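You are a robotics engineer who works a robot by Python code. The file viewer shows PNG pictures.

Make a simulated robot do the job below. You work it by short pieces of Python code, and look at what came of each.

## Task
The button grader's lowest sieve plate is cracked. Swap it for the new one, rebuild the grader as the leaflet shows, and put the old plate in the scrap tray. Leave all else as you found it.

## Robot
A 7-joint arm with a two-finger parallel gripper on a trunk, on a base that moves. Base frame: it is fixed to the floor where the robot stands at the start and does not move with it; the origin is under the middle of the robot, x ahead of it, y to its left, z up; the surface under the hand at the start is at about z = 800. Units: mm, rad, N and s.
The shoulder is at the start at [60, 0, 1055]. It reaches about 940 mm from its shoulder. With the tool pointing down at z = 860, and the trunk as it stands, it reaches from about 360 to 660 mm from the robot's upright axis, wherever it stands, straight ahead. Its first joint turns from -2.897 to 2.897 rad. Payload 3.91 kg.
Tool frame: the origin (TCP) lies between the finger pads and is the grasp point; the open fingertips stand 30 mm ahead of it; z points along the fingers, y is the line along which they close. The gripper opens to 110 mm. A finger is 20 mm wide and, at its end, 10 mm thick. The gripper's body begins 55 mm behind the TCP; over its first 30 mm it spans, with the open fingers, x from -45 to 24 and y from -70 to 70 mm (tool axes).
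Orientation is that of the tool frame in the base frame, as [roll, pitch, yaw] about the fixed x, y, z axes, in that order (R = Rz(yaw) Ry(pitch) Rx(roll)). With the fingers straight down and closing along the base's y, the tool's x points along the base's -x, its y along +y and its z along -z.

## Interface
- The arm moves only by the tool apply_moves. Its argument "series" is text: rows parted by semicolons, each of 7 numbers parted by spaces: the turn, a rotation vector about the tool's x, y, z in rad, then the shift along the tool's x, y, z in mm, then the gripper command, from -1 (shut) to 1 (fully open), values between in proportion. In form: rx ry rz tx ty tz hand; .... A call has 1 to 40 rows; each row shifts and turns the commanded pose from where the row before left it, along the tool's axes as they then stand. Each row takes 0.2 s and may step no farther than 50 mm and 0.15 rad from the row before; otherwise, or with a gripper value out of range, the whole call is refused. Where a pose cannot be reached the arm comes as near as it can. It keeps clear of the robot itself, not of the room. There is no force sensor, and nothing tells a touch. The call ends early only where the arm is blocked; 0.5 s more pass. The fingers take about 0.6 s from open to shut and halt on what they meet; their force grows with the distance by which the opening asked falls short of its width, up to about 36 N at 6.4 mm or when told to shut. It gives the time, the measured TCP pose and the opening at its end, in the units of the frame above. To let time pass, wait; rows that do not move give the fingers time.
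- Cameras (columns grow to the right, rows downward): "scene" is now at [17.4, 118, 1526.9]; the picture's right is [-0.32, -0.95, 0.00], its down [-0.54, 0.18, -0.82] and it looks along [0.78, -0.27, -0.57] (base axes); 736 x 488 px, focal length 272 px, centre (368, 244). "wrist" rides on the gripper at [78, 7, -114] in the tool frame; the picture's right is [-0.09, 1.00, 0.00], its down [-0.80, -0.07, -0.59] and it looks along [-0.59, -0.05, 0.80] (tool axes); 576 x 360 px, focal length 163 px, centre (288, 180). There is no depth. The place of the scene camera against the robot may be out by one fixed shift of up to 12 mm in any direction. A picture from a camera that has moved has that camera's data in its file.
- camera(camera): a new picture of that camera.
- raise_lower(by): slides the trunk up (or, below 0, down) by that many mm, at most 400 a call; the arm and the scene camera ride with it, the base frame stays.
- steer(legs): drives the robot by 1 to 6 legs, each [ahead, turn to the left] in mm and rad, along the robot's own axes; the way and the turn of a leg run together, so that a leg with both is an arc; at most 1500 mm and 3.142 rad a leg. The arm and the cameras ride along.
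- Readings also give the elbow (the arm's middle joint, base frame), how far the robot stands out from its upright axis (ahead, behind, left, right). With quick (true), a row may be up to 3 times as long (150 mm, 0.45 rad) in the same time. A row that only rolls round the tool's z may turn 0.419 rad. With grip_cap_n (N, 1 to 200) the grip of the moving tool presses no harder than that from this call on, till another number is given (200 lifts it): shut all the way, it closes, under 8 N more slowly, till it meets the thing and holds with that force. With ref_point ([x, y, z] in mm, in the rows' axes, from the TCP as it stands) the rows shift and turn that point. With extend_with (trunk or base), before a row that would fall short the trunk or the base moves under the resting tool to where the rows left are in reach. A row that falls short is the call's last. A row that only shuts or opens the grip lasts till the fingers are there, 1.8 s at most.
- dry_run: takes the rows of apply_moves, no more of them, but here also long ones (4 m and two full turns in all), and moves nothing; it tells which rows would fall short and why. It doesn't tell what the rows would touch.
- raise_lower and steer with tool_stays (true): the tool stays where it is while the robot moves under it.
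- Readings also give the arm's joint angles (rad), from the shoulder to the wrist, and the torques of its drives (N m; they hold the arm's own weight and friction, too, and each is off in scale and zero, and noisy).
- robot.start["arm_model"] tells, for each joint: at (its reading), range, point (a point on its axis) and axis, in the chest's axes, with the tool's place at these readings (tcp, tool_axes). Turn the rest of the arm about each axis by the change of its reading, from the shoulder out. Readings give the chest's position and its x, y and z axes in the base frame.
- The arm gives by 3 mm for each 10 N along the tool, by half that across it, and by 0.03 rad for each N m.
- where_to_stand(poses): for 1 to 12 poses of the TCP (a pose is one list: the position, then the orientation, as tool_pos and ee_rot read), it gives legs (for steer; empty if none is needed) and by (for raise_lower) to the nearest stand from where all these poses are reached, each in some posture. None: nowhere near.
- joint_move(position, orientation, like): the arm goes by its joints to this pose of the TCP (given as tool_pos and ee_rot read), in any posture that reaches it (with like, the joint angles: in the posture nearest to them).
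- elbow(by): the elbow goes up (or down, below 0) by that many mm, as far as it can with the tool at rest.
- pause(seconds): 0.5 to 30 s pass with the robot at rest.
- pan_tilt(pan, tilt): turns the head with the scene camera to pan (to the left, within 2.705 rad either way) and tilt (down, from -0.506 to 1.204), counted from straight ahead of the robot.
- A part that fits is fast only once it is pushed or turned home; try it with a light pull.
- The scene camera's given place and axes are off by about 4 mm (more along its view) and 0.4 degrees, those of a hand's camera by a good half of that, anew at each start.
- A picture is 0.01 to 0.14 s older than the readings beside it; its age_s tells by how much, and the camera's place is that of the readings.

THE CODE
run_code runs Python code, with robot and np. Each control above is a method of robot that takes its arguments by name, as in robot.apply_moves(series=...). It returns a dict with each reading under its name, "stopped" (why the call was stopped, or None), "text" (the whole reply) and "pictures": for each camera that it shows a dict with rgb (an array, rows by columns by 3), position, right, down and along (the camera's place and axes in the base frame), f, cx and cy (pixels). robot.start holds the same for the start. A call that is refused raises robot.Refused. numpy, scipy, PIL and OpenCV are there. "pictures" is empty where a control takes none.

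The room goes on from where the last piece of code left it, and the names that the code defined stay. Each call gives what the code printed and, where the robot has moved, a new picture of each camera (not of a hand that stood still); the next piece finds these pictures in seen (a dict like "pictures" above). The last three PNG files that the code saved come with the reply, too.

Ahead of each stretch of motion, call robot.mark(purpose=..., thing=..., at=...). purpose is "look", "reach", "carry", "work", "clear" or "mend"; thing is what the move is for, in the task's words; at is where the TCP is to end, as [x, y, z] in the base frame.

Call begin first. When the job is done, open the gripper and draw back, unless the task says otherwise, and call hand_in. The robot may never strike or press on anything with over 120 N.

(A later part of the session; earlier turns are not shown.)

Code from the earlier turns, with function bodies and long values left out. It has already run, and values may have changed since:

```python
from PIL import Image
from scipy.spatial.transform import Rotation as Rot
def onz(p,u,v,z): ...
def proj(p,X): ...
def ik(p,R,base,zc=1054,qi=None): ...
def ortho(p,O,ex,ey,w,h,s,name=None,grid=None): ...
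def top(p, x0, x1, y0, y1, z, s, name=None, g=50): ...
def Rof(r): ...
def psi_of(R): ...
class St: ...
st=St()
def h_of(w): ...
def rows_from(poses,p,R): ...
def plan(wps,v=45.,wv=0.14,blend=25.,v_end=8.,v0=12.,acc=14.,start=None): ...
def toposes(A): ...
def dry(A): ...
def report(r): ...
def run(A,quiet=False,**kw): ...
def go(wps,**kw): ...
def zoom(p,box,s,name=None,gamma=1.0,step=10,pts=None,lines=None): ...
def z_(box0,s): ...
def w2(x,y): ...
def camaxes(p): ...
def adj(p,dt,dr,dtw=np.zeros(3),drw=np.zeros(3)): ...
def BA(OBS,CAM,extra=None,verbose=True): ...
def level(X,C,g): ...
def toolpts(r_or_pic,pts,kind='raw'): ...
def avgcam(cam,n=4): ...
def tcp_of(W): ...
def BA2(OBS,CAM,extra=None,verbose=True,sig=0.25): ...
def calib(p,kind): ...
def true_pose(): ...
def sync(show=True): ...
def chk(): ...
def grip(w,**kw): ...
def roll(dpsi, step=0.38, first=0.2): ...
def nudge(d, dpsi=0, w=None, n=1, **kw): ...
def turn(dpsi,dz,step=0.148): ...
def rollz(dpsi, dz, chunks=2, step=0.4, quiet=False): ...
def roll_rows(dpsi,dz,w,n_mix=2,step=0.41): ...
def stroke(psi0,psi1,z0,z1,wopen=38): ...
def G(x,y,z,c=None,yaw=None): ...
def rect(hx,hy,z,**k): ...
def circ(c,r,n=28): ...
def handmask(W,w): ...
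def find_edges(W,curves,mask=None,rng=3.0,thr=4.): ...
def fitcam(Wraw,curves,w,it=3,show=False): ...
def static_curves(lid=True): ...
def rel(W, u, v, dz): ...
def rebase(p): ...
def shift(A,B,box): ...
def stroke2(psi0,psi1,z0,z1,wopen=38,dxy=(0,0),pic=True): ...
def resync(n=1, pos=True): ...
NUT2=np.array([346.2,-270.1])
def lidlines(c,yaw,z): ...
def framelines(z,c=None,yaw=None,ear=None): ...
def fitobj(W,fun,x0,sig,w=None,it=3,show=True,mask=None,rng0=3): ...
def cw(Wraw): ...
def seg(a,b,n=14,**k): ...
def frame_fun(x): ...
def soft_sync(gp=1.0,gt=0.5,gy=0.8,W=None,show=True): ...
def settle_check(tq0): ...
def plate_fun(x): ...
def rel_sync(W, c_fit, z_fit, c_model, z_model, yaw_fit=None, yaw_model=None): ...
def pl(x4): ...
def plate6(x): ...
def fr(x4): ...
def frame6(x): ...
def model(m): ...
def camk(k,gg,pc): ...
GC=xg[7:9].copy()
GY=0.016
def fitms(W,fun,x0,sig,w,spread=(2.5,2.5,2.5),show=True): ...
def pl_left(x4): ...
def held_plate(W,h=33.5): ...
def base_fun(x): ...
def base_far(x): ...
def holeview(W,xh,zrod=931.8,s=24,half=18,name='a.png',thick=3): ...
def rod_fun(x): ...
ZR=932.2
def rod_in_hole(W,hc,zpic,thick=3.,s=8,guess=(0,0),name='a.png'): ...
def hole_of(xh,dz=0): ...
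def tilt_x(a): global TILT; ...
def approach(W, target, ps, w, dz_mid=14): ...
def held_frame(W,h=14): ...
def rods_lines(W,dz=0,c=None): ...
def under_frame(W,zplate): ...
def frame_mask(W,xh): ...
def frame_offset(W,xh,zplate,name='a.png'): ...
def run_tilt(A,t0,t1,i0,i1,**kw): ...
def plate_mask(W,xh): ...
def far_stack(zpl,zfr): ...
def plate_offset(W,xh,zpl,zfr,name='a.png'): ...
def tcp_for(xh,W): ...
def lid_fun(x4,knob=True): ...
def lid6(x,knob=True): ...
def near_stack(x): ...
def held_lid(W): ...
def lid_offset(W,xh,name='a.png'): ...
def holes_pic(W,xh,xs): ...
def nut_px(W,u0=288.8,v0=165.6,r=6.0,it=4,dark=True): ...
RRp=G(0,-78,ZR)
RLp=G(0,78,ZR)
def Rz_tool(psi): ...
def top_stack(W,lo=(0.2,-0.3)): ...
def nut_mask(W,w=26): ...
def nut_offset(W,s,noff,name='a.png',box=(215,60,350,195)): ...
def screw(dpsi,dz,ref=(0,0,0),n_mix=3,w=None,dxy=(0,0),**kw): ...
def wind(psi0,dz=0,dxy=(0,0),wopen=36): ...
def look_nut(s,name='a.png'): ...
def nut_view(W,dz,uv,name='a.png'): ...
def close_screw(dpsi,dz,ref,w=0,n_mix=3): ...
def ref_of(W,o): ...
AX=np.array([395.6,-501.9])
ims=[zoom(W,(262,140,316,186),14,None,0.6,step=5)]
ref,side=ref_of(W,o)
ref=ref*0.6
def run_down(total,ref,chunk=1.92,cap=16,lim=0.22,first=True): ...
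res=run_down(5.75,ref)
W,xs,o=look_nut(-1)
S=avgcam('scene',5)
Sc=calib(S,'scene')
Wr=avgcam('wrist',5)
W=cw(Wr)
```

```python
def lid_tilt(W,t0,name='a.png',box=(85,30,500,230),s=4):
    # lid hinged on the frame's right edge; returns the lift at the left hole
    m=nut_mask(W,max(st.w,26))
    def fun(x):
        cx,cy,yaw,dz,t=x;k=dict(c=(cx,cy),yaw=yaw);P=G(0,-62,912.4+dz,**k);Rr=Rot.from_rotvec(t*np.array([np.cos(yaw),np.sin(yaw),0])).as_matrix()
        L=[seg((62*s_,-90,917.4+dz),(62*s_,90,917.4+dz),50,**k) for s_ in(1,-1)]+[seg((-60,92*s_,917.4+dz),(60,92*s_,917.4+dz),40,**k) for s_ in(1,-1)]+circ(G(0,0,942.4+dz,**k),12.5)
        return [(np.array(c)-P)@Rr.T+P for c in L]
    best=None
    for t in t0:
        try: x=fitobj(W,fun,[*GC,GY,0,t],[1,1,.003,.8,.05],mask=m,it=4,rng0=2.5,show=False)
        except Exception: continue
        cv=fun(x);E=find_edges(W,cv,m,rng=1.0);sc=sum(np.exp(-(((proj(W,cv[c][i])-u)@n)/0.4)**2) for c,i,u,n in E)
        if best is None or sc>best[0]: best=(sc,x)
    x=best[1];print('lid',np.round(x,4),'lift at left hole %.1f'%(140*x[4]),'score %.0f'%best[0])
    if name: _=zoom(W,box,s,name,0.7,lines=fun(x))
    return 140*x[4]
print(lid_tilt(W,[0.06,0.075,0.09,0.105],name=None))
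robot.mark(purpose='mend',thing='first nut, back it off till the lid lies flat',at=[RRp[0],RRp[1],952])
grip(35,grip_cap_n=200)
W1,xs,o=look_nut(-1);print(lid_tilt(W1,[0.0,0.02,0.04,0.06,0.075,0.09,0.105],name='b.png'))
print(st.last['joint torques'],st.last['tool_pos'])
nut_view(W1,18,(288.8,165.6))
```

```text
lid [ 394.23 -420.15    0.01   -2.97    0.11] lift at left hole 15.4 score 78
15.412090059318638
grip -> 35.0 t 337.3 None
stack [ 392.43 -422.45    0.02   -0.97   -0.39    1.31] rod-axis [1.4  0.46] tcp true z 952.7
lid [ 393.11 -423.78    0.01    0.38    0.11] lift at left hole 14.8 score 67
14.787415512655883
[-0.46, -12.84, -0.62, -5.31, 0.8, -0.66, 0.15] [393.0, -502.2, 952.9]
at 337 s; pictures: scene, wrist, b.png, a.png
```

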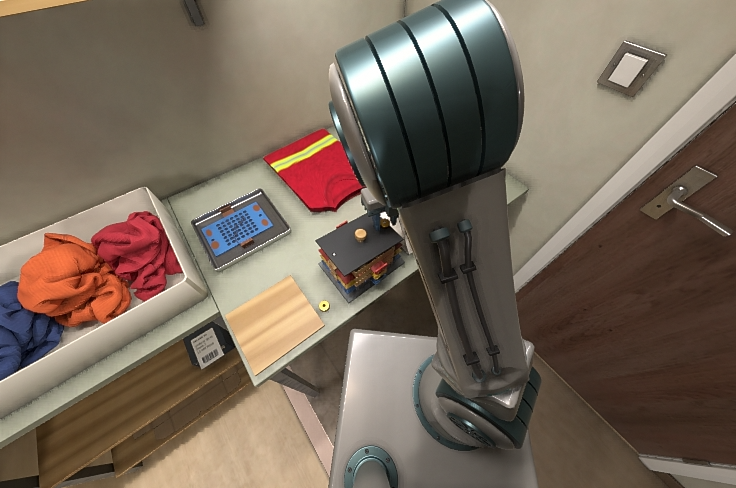

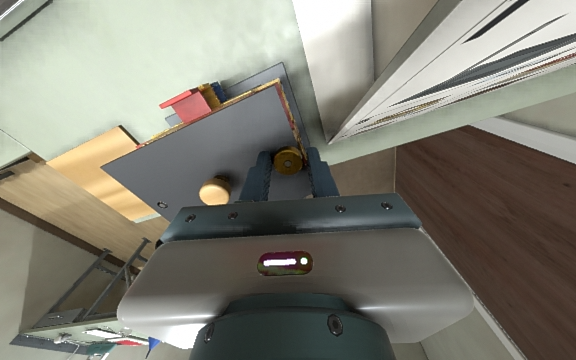

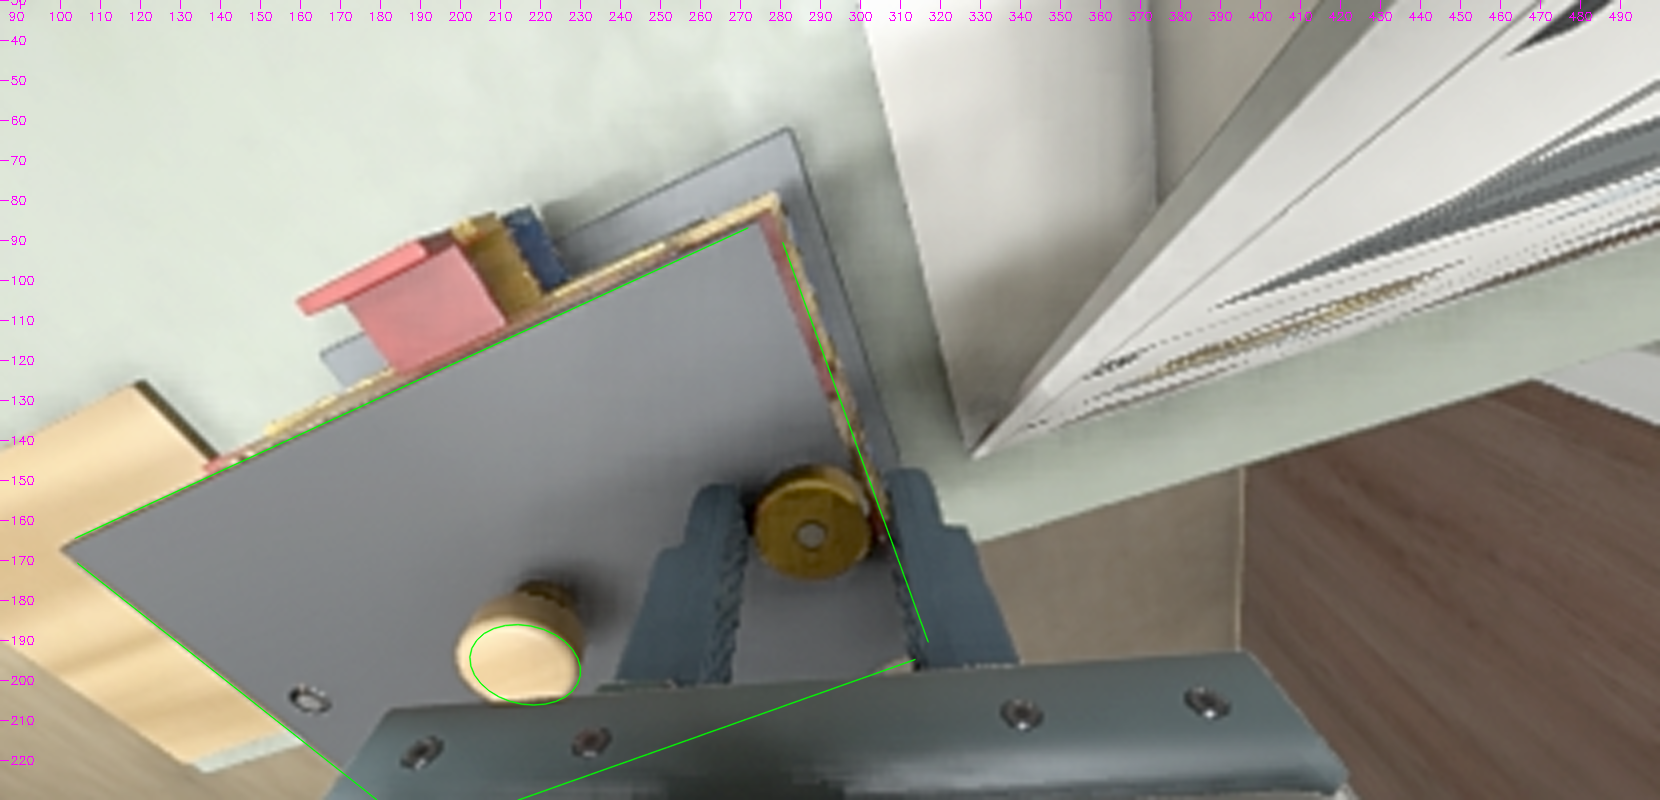

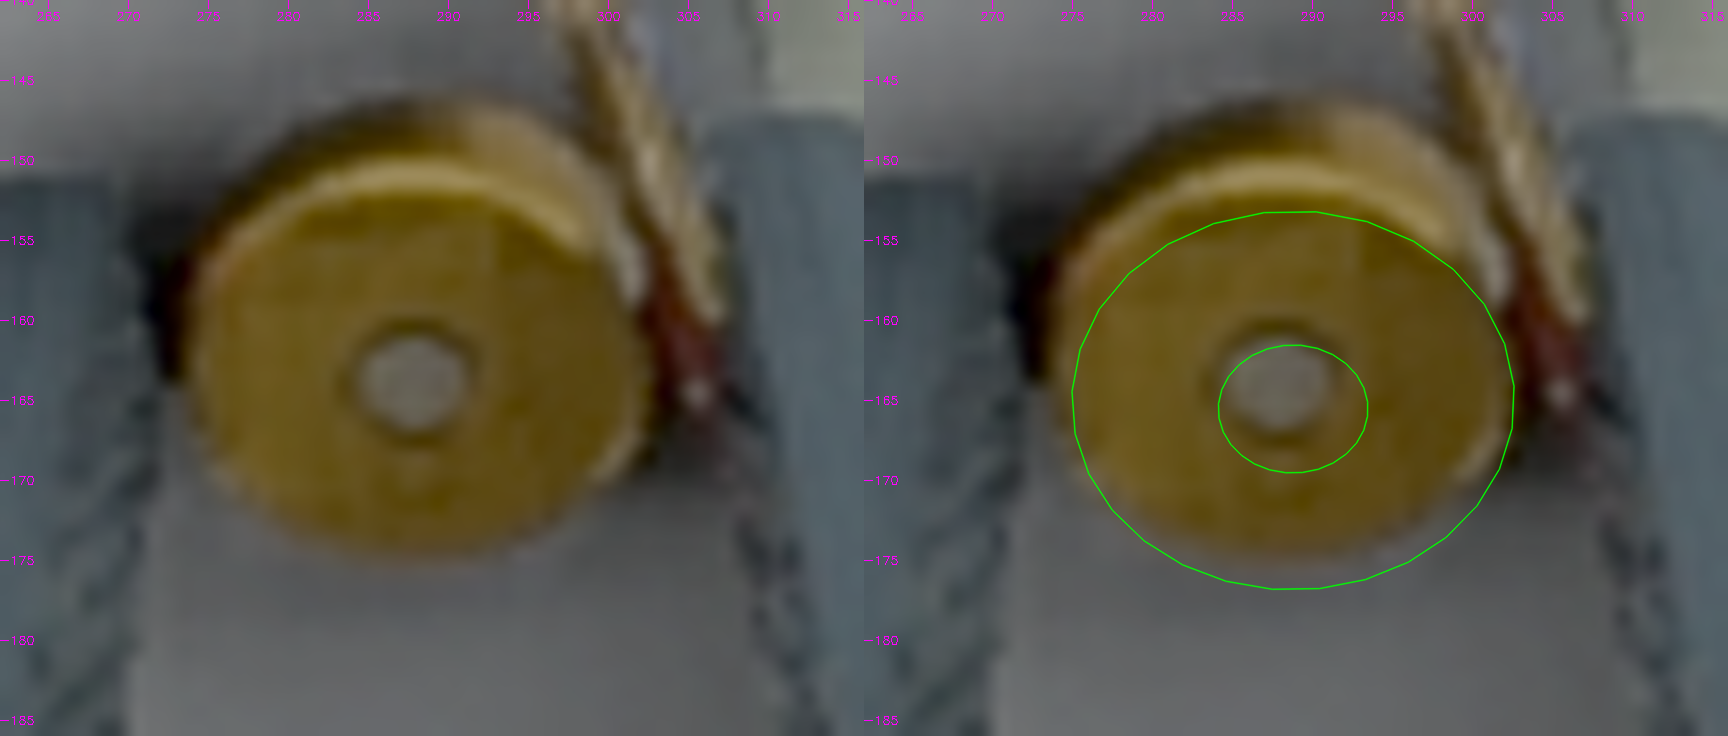

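```python
def scene_tilt(t0=(0,0.02,0.04,0.06,0.08,0.1),name='b.png'):
    S=avgcam('scene',5);Sc=calib(S,'scene');m=np.zeros(Sc['rgb'].shape[:2],np.uint8);m[:,368:]=1
    def fun(x):
        cx,cy,yaw,dz,t=x;k=dict(c=(cx,cy),yaw=yaw);P=G(0,-62,912.4+dz,**k);Rr=Rot.from_rotvec(t*np.array([np.cos(yaw),np.sin(yaw),0])).as_matrix()
        L=[seg((62,-30,917.4+dz),(62,90,917.4+dz),40,**k),seg((-60,92,917.4+dz),(60,92,917.4+dz),40,**k),seg((-62,-30,917.4+dz),(-62,90,917.4+dz),40,**k)]
        L=[(np.array(c)-P)@Rr.T+P for c in L]
        return L+[seg((-72,100,803.5+dz),(72,100,803.5+dz),30,**k),seg((-75,97,797.5+dz),(-75,-30,797.5+dz),30,**k)]
    best=None
    for t in t0:
        x=fitobj(Sc,fun,[*GC,GY,0,t],[2,2,.002,1.5,.05],mask=m,it=4,rng0=1.5,show=False)
        cv=fun(x);E=find_edges(Sc,cv,m,rng=1.0);sc=sum(np.exp(-(((proj(Sc,cv[c][i])-u)@n)/0.4)**2) for c,i,u,n in E)
        if best is None or sc>best[0]: best=(sc,x)
    x=best[1];print('scene lid',np.round(x,3),'lift %.1f'%(140*x[4]))
    if name: _=zoom(Sc,(305,205,415,305),10,name,0.8)
    return 140*x[4]
scene_tilt(name=None)
grip(0)
r=screw(1.5,0.4,ref=(0.7,0,0),n_mix=1)
Wr=avgcam('wrist',4);W=cw(Wr);lid_tilt(W,[0.0,0.02,0.04,0.06,0.08,0.1],name='a.png',box=(85,30,500,230));scene_tilt()
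```

```text
scene lid [ 392.11 -420.63    0.02    0.45    0.09] lift 13.1
grip -> 25.0 t 337.9 None
t=339.3 cmd [ 395.98 -502.85  951.45] psi -1.900 | err [-1.08  1.05  2.55] rot(mrad) [  1.   2. -15.] w 25.0 stopped None
   q [-0.78, 0.347, -0.424, 2.128, 0.222, 0.71, 1.379] tq [1.84, -13.48, -1.12, -4.57, -0.63, -0.71, 0.02] elbow [170.1, -378.0, 1399.7] chest z 1053.4
lid [ 392.54 -422.63    0.02   -0.55    0.07] lift at left hole 9.6 score 71
scene lid [ 392.17 -420.64    0.02    0.22    0.06] lift 7.7
at 339 s; pictures: scene, wrist, a.png, b.png
```

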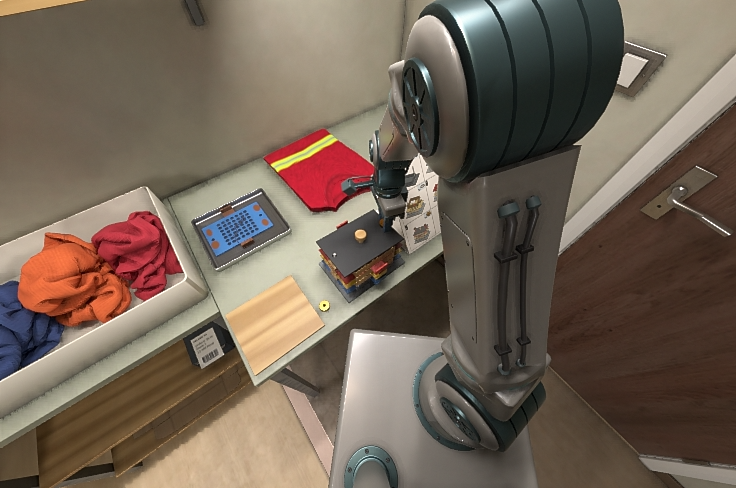

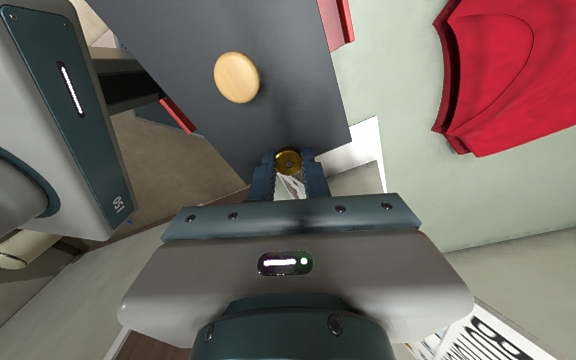

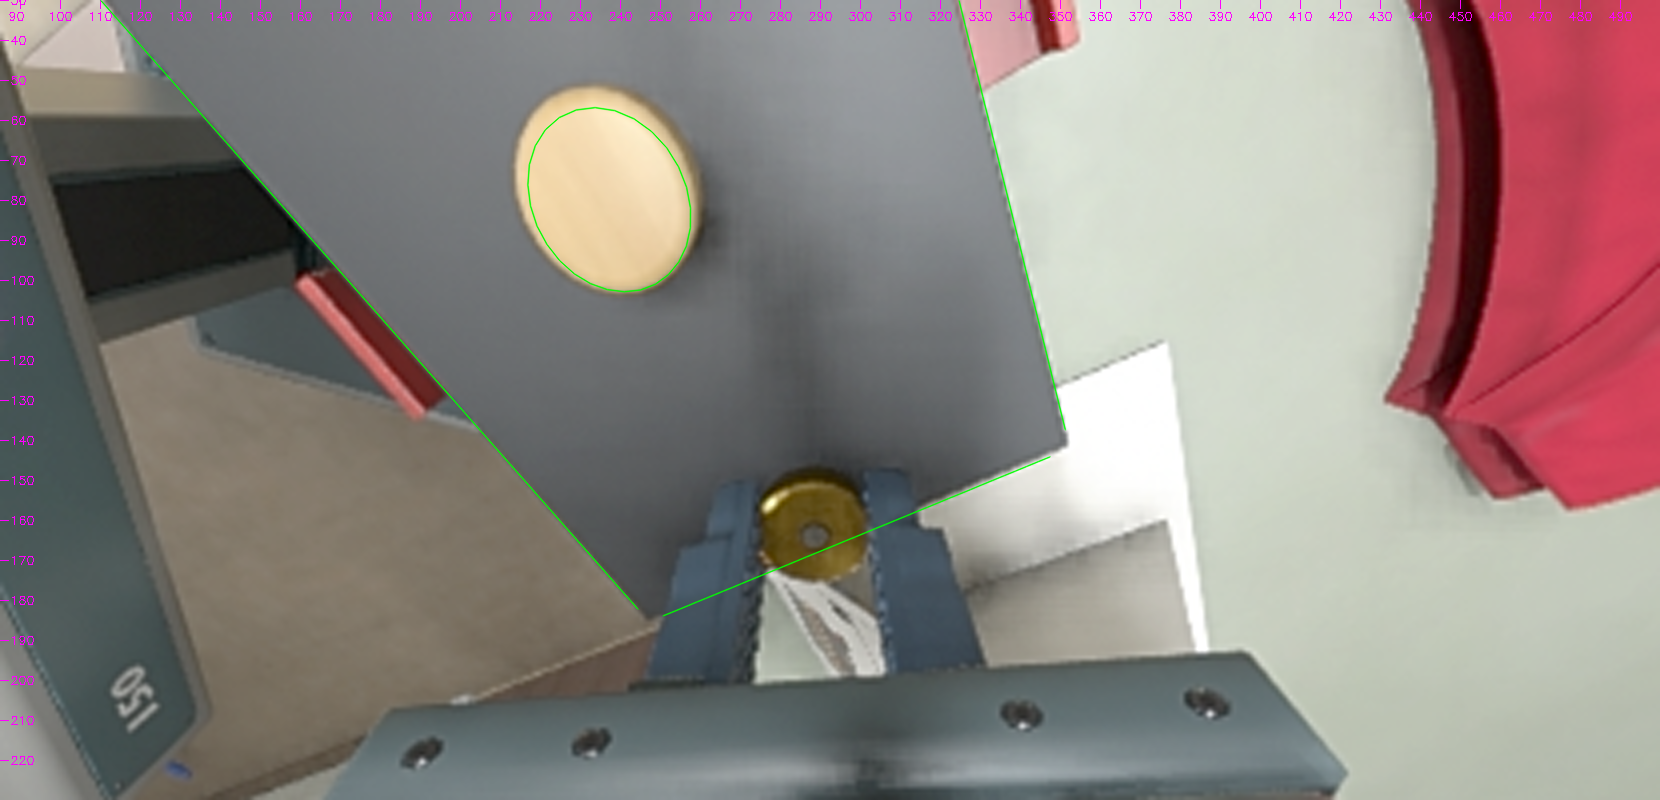

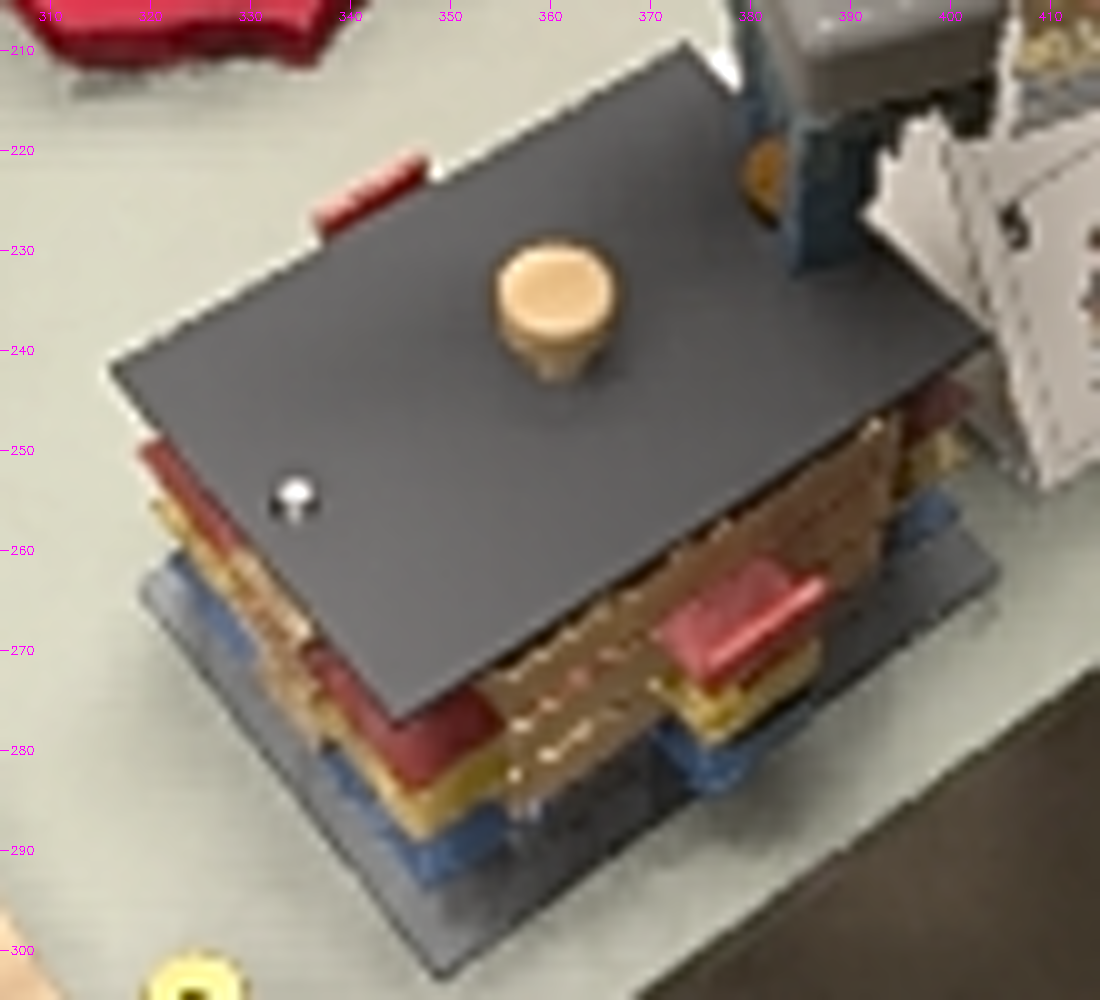

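```python
r=screw(2.2,1.6,ref=(0.7,0,0),n_mix=2,dxy=(0,0.3))
Wr=avgcam('wrist',5);W=cw(Wr);lid_tilt(W,[0.0,0.01,0.02,0.04],name='a.png',box=(160,30,560,230));scene_tilt(t0=(0,0.01,0.02,0.04))
```

```text
t=341.2 cmd [ 396.88 -501.69  953.05] psi 0.300 | err [-2.38 -0.11  0.95] rot(mrad) [ -1.   4. -19.] w 25.0 stopped None
   q [-0.391, 0.321, 0.035, 2.126, -0.021, 0.698, -0.592] tq [-0.75, -15.84, 1.1, -5.91, 0.06, -0.75, 0.0] elbow [153.7, -424.0, 1399.5] chest z 1053.3
lid [ 392.47 -421.44    0.03    2.4    -0.01] lift at left hole -1.4 score 75
scene lid [ 392.67 -420.61    0.03    0.08    0.  ] lift 0.1
at 341 s; pictures: scene, wrist, a.png, b.png
```

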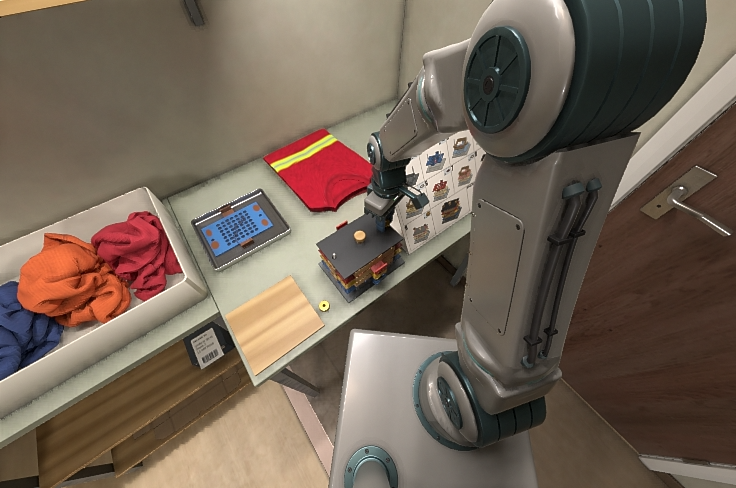

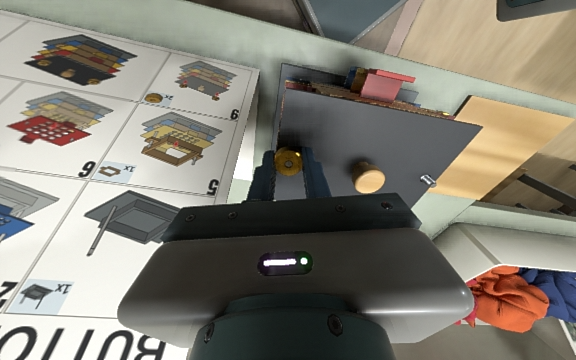

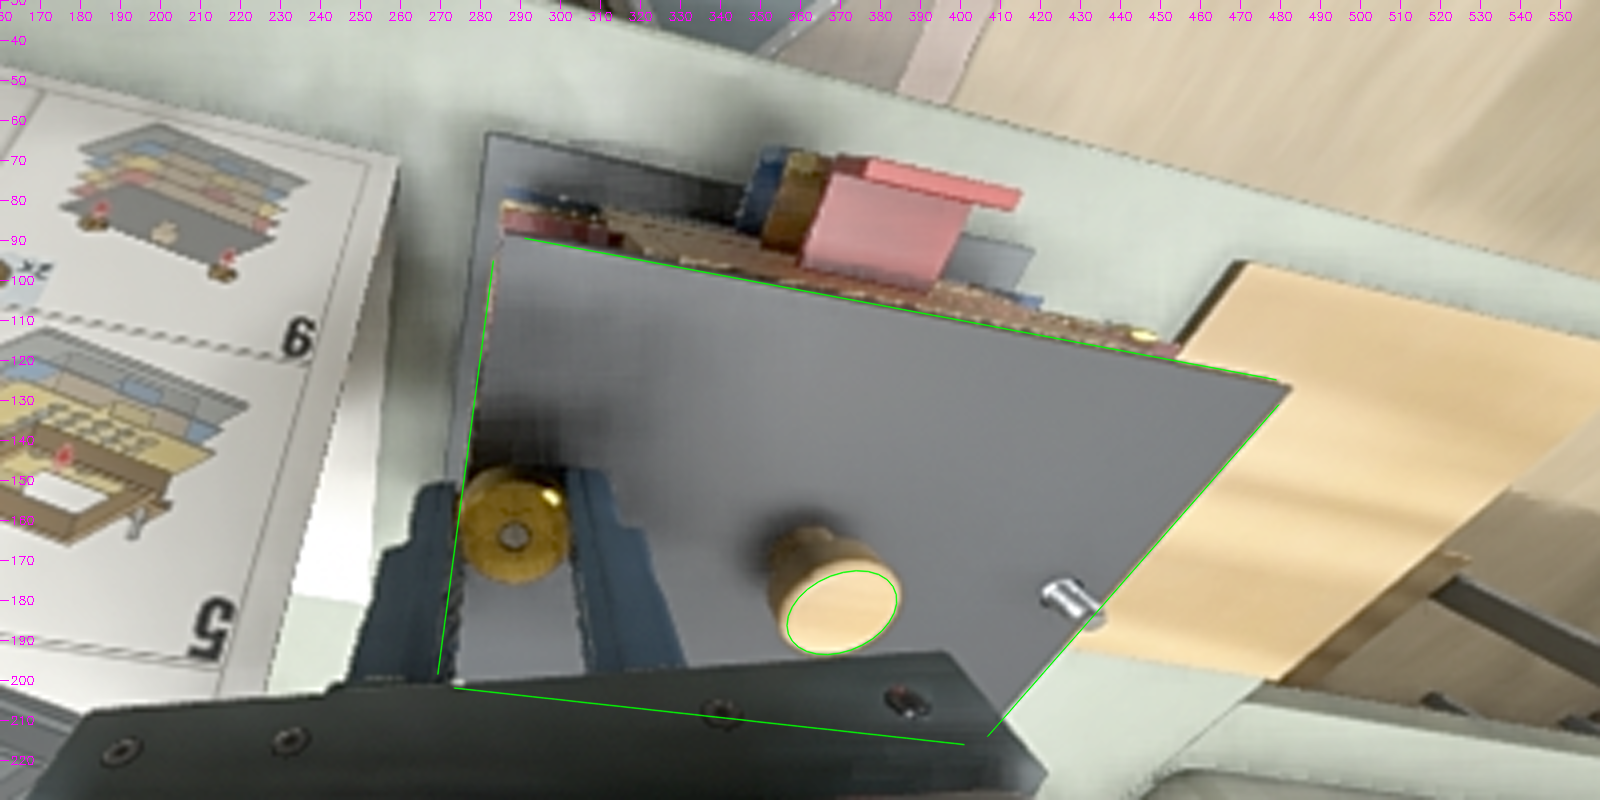

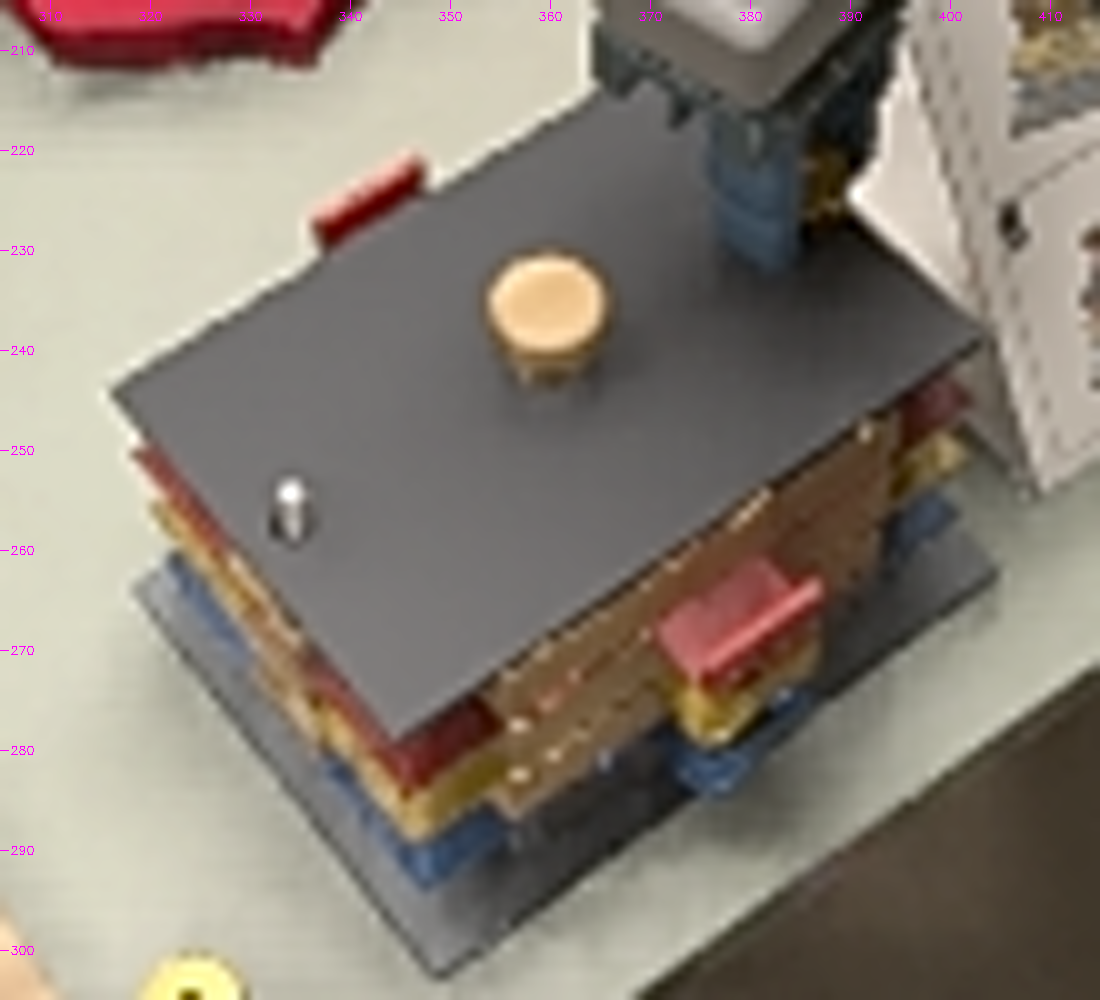

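```python
robot.mark(purpose='clear',thing='first nut',at=[394,-500,984])
grip(40)
print(st.last['joint torques'],st.last['tool_pos'])
Wr=avgcam('wrist',5);W=cw(Wr)
def all_fun(W):
    f0=top_stack(W)
    def fun(x):
        L=f0(x);return L+circ(G(0,78,ZR+x[3],c=x[:2],yaw=x[2]),3)+circ(G(0,-78,ZR+x[3]+0.0,c=x[:2],yaw=x[2]),3)
    return fun
fn=all_fun(W);m=handmask(W,40)
x=fitobj(W,fn,[*GC,0.025,0,0,0],[2,2,.01,1.2,.6,.6],mask=m,it=5,rng0=2.5);print(W['tcp'])
_=zoom(W,(255,50,495,210),8,'a.png',0.7,lines=fn(x))
scene_tilt(t0=(0,0.01),name=None)
```

```text
grip -> 40.0 t 341.7 None
[0.33, -16.29, 0.48, -5.13, -0.2, 0.27, 0.04] [395.9, -501.4, 953.7]
fit [392.5092, -423.4016, 0.0283, -0.0539, 2.0186, 0.878] n 245 med 0.32
[ 396.59 -500.19  952.32]
scene lid [ 391.68 -420.55    0.02    1.18   -0.  ] lift -0.4
at 342 s; pictures: scene, wrist, a.png
```

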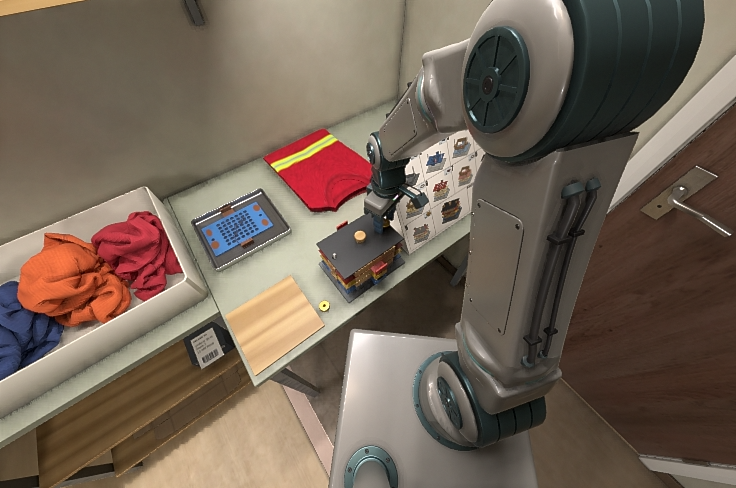

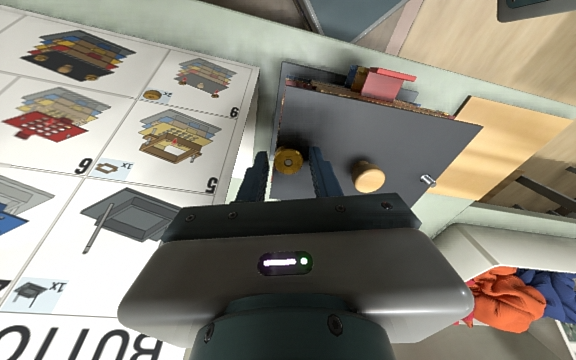

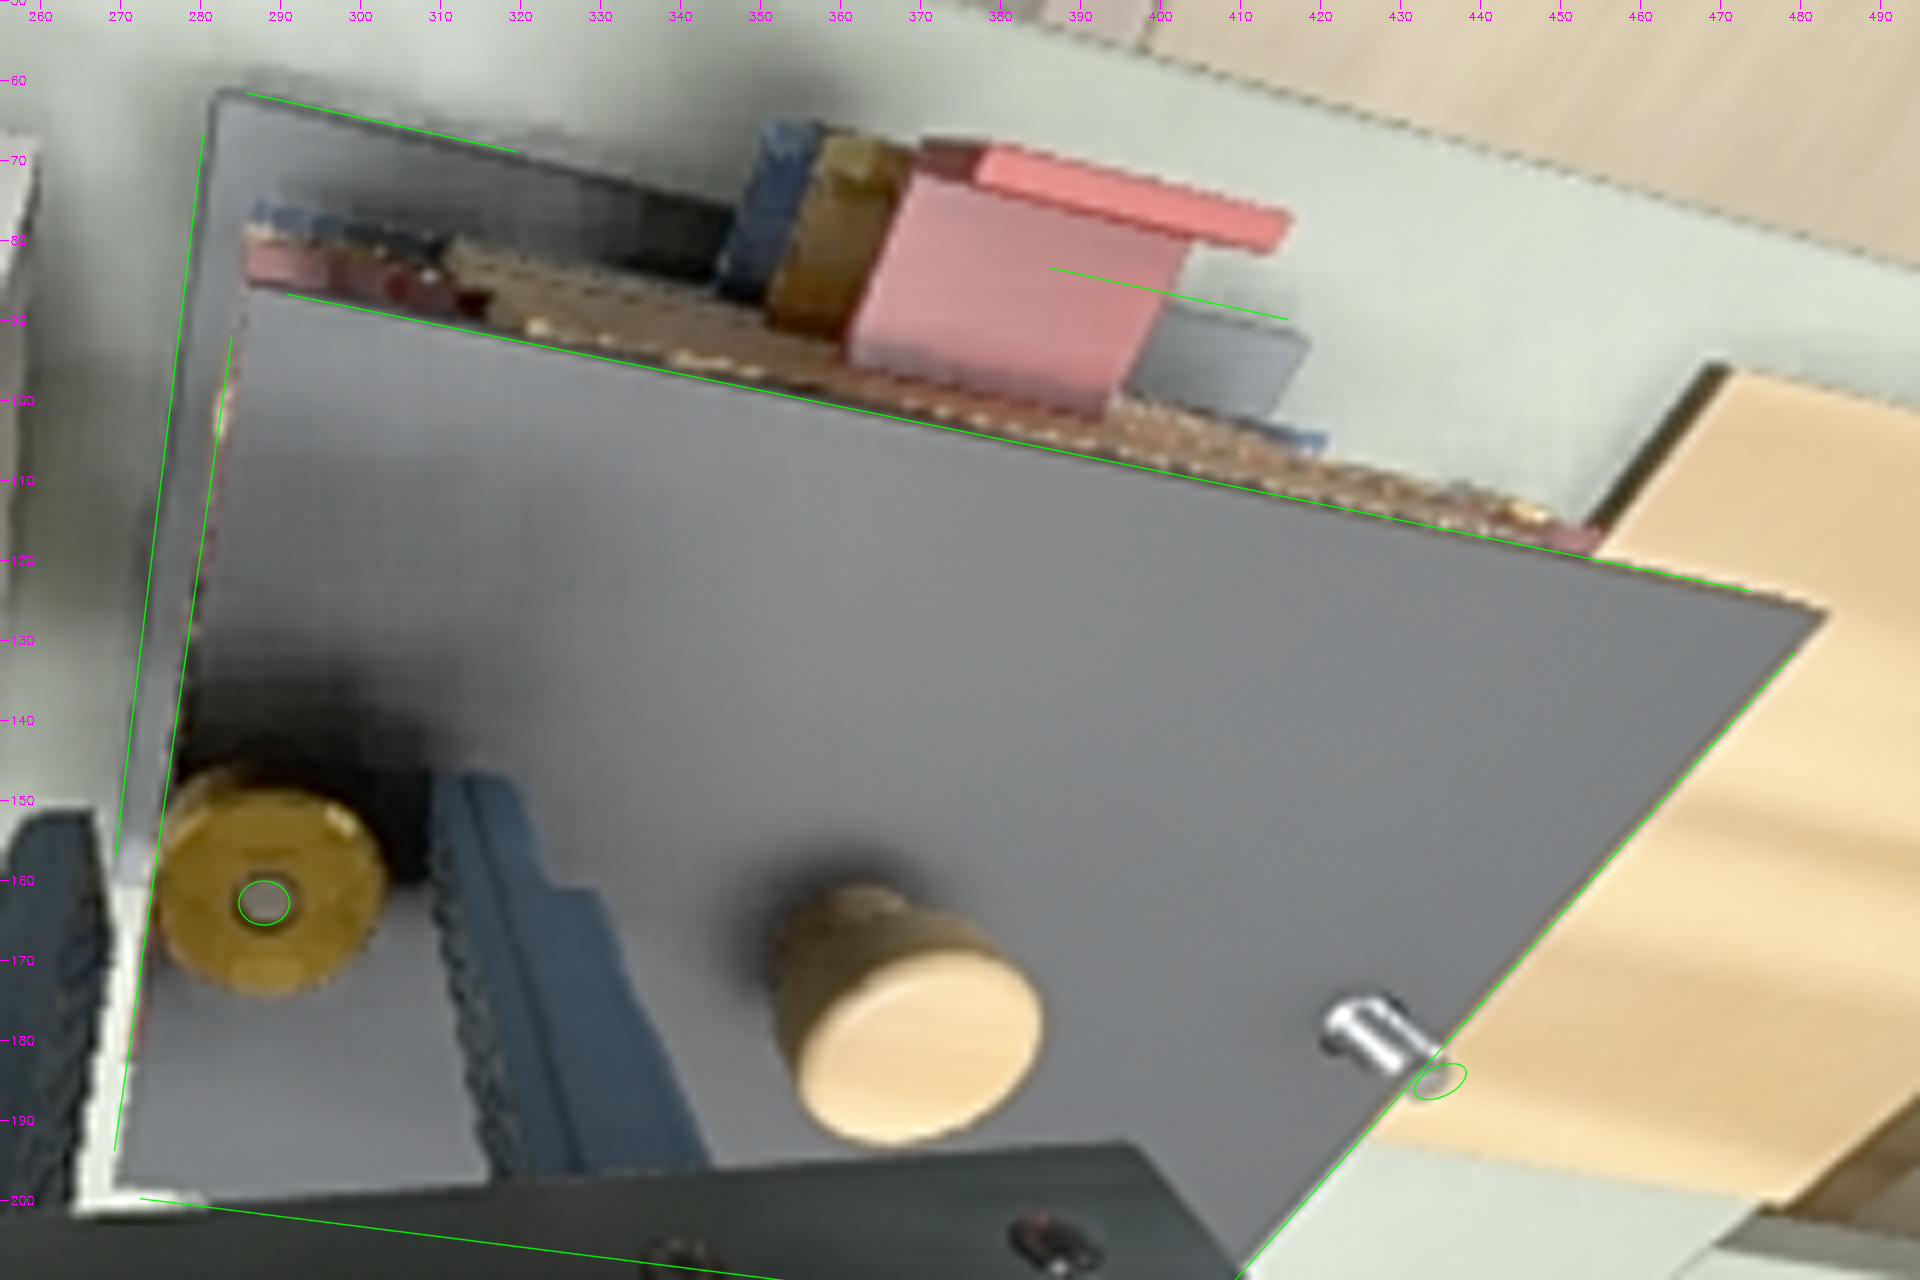

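```python
p0=st.p.copy()
N=np.array(NUT2[:2],float)+[-0.5,-2.0]
A1=plan([(p0[0],p0[1],976,st.psi,40,22),(p0[0]-4,p0[1]+18,987,st.psi-0.14,40),(N[0]+2,N[1]-8,975,-1.50,40),(N[0],N[1]+1,925,-1.571,40),(N[0],N[1],856,-1.571,40,30)],v=40,blend=[8,12,22,12],v_end=6)
print(A1.round(2))
robot.mark(purpose='reach',thing='second nut',at=[N[0],N[1],830.5])
r=run(A1)
Wr=avgcam('wrist',4);W=cw(Wr);print(W['tcp'],st.last['tool_pos'])
uv,rr=nut_px(W,288,157,5.2);print(uv,rr)
c=onz(W,*uv,W['tcp'][2]-43)
_=zoom(W,(250,120,330,190),14,'a.png',0.8,lines=circ(c,13)+circ(c,3.7))
```

```text
[[ 396.86 -501.58  970.6     0.3    40.  ]
 [ 394.21 -489.66  983.35    0.21   40.  ]
 [ 390.53 -473.11  986.38    0.07   40.  ]
 [ 386.89 -456.7   985.41   -0.06   40.  ]
 [ 383.25 -440.28  984.44   -0.19   40.  ]
 [ 379.61 -423.87  983.47   -0.33   40.  ]
 [ 375.96 -407.46  982.51   -0.46   40.  ]
 [ 372.32 -391.05  981.54   -0.6    40.  ]
 [ 368.68 -374.63  980.57   -0.73   40.  ]
 [ 365.04 -358.22  979.6    -0.86   40.  ]
 [ 361.39 -341.81  978.64   -1.     40.  ]
 [ 357.75 -325.4   977.67   -1.13   40.  ]
 [ 354.11 -308.99  976.7    -1.26   40.  ]
 [ 350.47 -292.57  975.74   -1.4    40.  ]
 [ 347.06 -277.23  958.29   -1.52   40.  ]
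 [ 345.77 -271.47  921.96   -1.57   40.  ]
 [ 345.7  -271.57  892.78   -1.57   40.  ]
 [ 345.7  -271.92  868.13   -1.57   40.  ]
 [ 345.7  -272.1   856.     -1.57   40.  ]]
t=346.0 cmd [ 345.7 -272.1  856. ] psi -1.571 | err [-2.   3.1 -0.1] rot(mrad) [ 2.  2. -4.] w 40.0 stopped None
   q [-1.033, 0.456, -0.002, 2.354, 0.009, 0.332, 1.852] tq [0.02, -16.2, 0.3, -3.15, -0.06, -0.01, 0.03] elbow [199.7, -313.8, 1379.3] chest z 1055.2
[ 344.93 -270.49  855.15] [343.7, -269.0, 855.9]
[289.16 151.61] 3.95711698167722
at 346 s; pictures: scene, wrist, a.png
```

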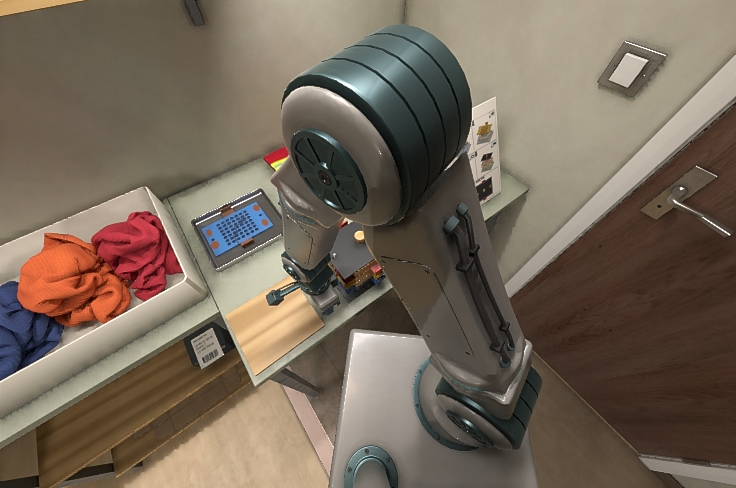

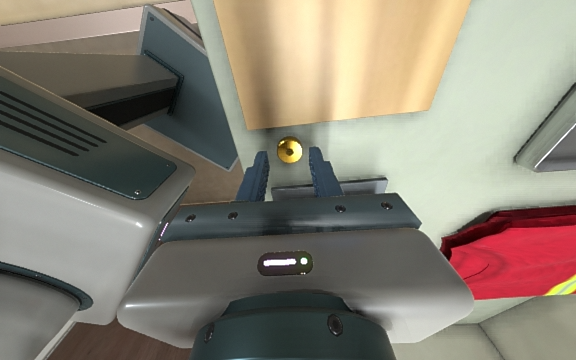

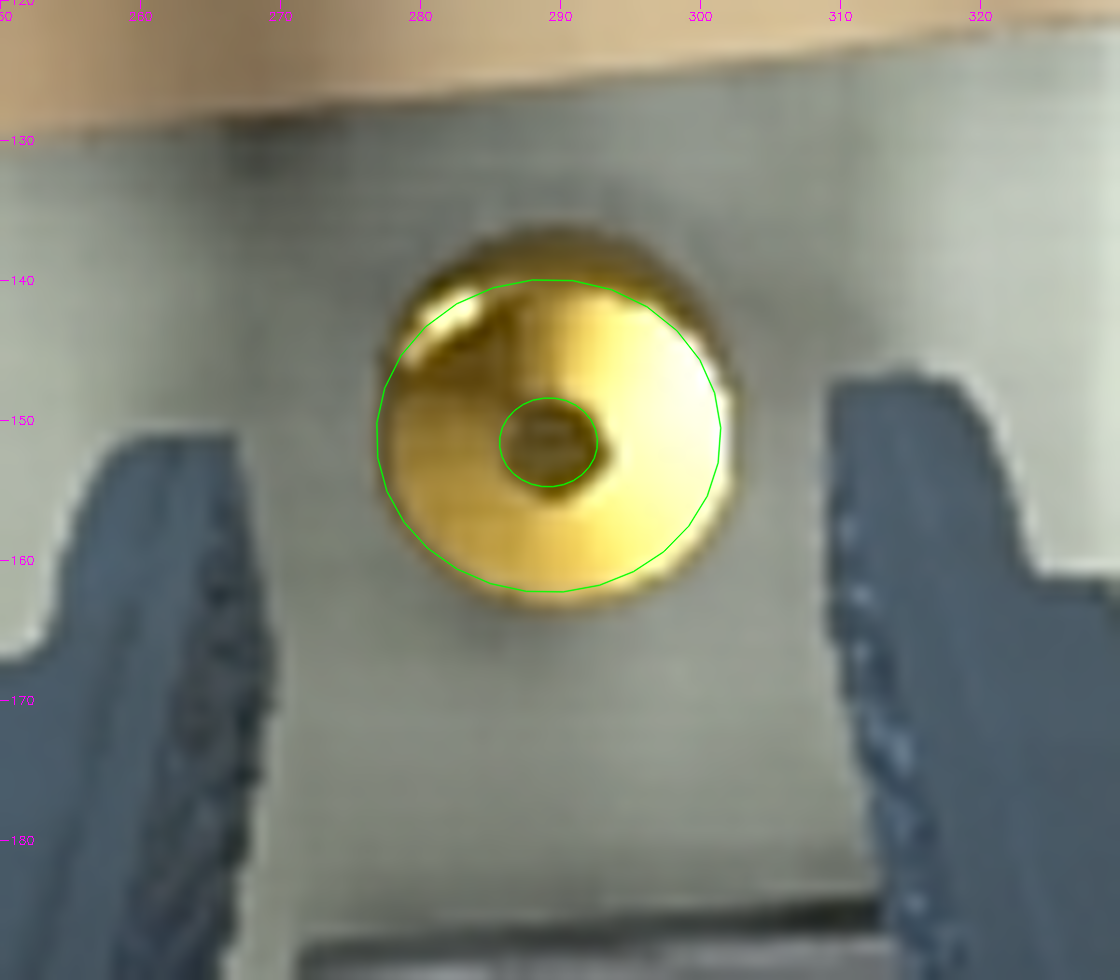

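```python
zt=855.6
o=rel(Wr,289.6,152.0,zt-812.7);print(o)
t=st.p+np.array([o[0],o[1]+0.1,830.8-zt]);print(t)
go([(t[0],t[1],t[2]+12,-1.571,40),(*t,-1.571,40)],v=12,v_end=4,blend=5)
Wr=avgcam('wrist',4);W=cw(Wr);print(W['tcp'],st.last['tool_pos'])
nut_view(W,18,(288.8,165.9))
```

```text
[  1.23   1.82 -42.9 ]
[ 346.93 -270.18  831.2 ]
t=347.0 cmd [ 346.93 -270.18  831.2 ] psi -1.571 | err [ 1.07  0.88 -1.6 ] rot(mrad) [ 2.  2. -4.] w 40.0 stopped None
   q [-1.037, 0.531, -0.002, 2.344, 0.014, 0.269, 1.85] tq [-0.21, -18.09, 0.19, -2.83, -0.07, 0.09, 0.09] elbow [227.3, -303.1, 1363.7] chest z 1055.2
[ 345.56 -268.61  830.25] [348.0, -269.3, 829.6]
at 347 s; pictures: scene, wrist, a.png
```

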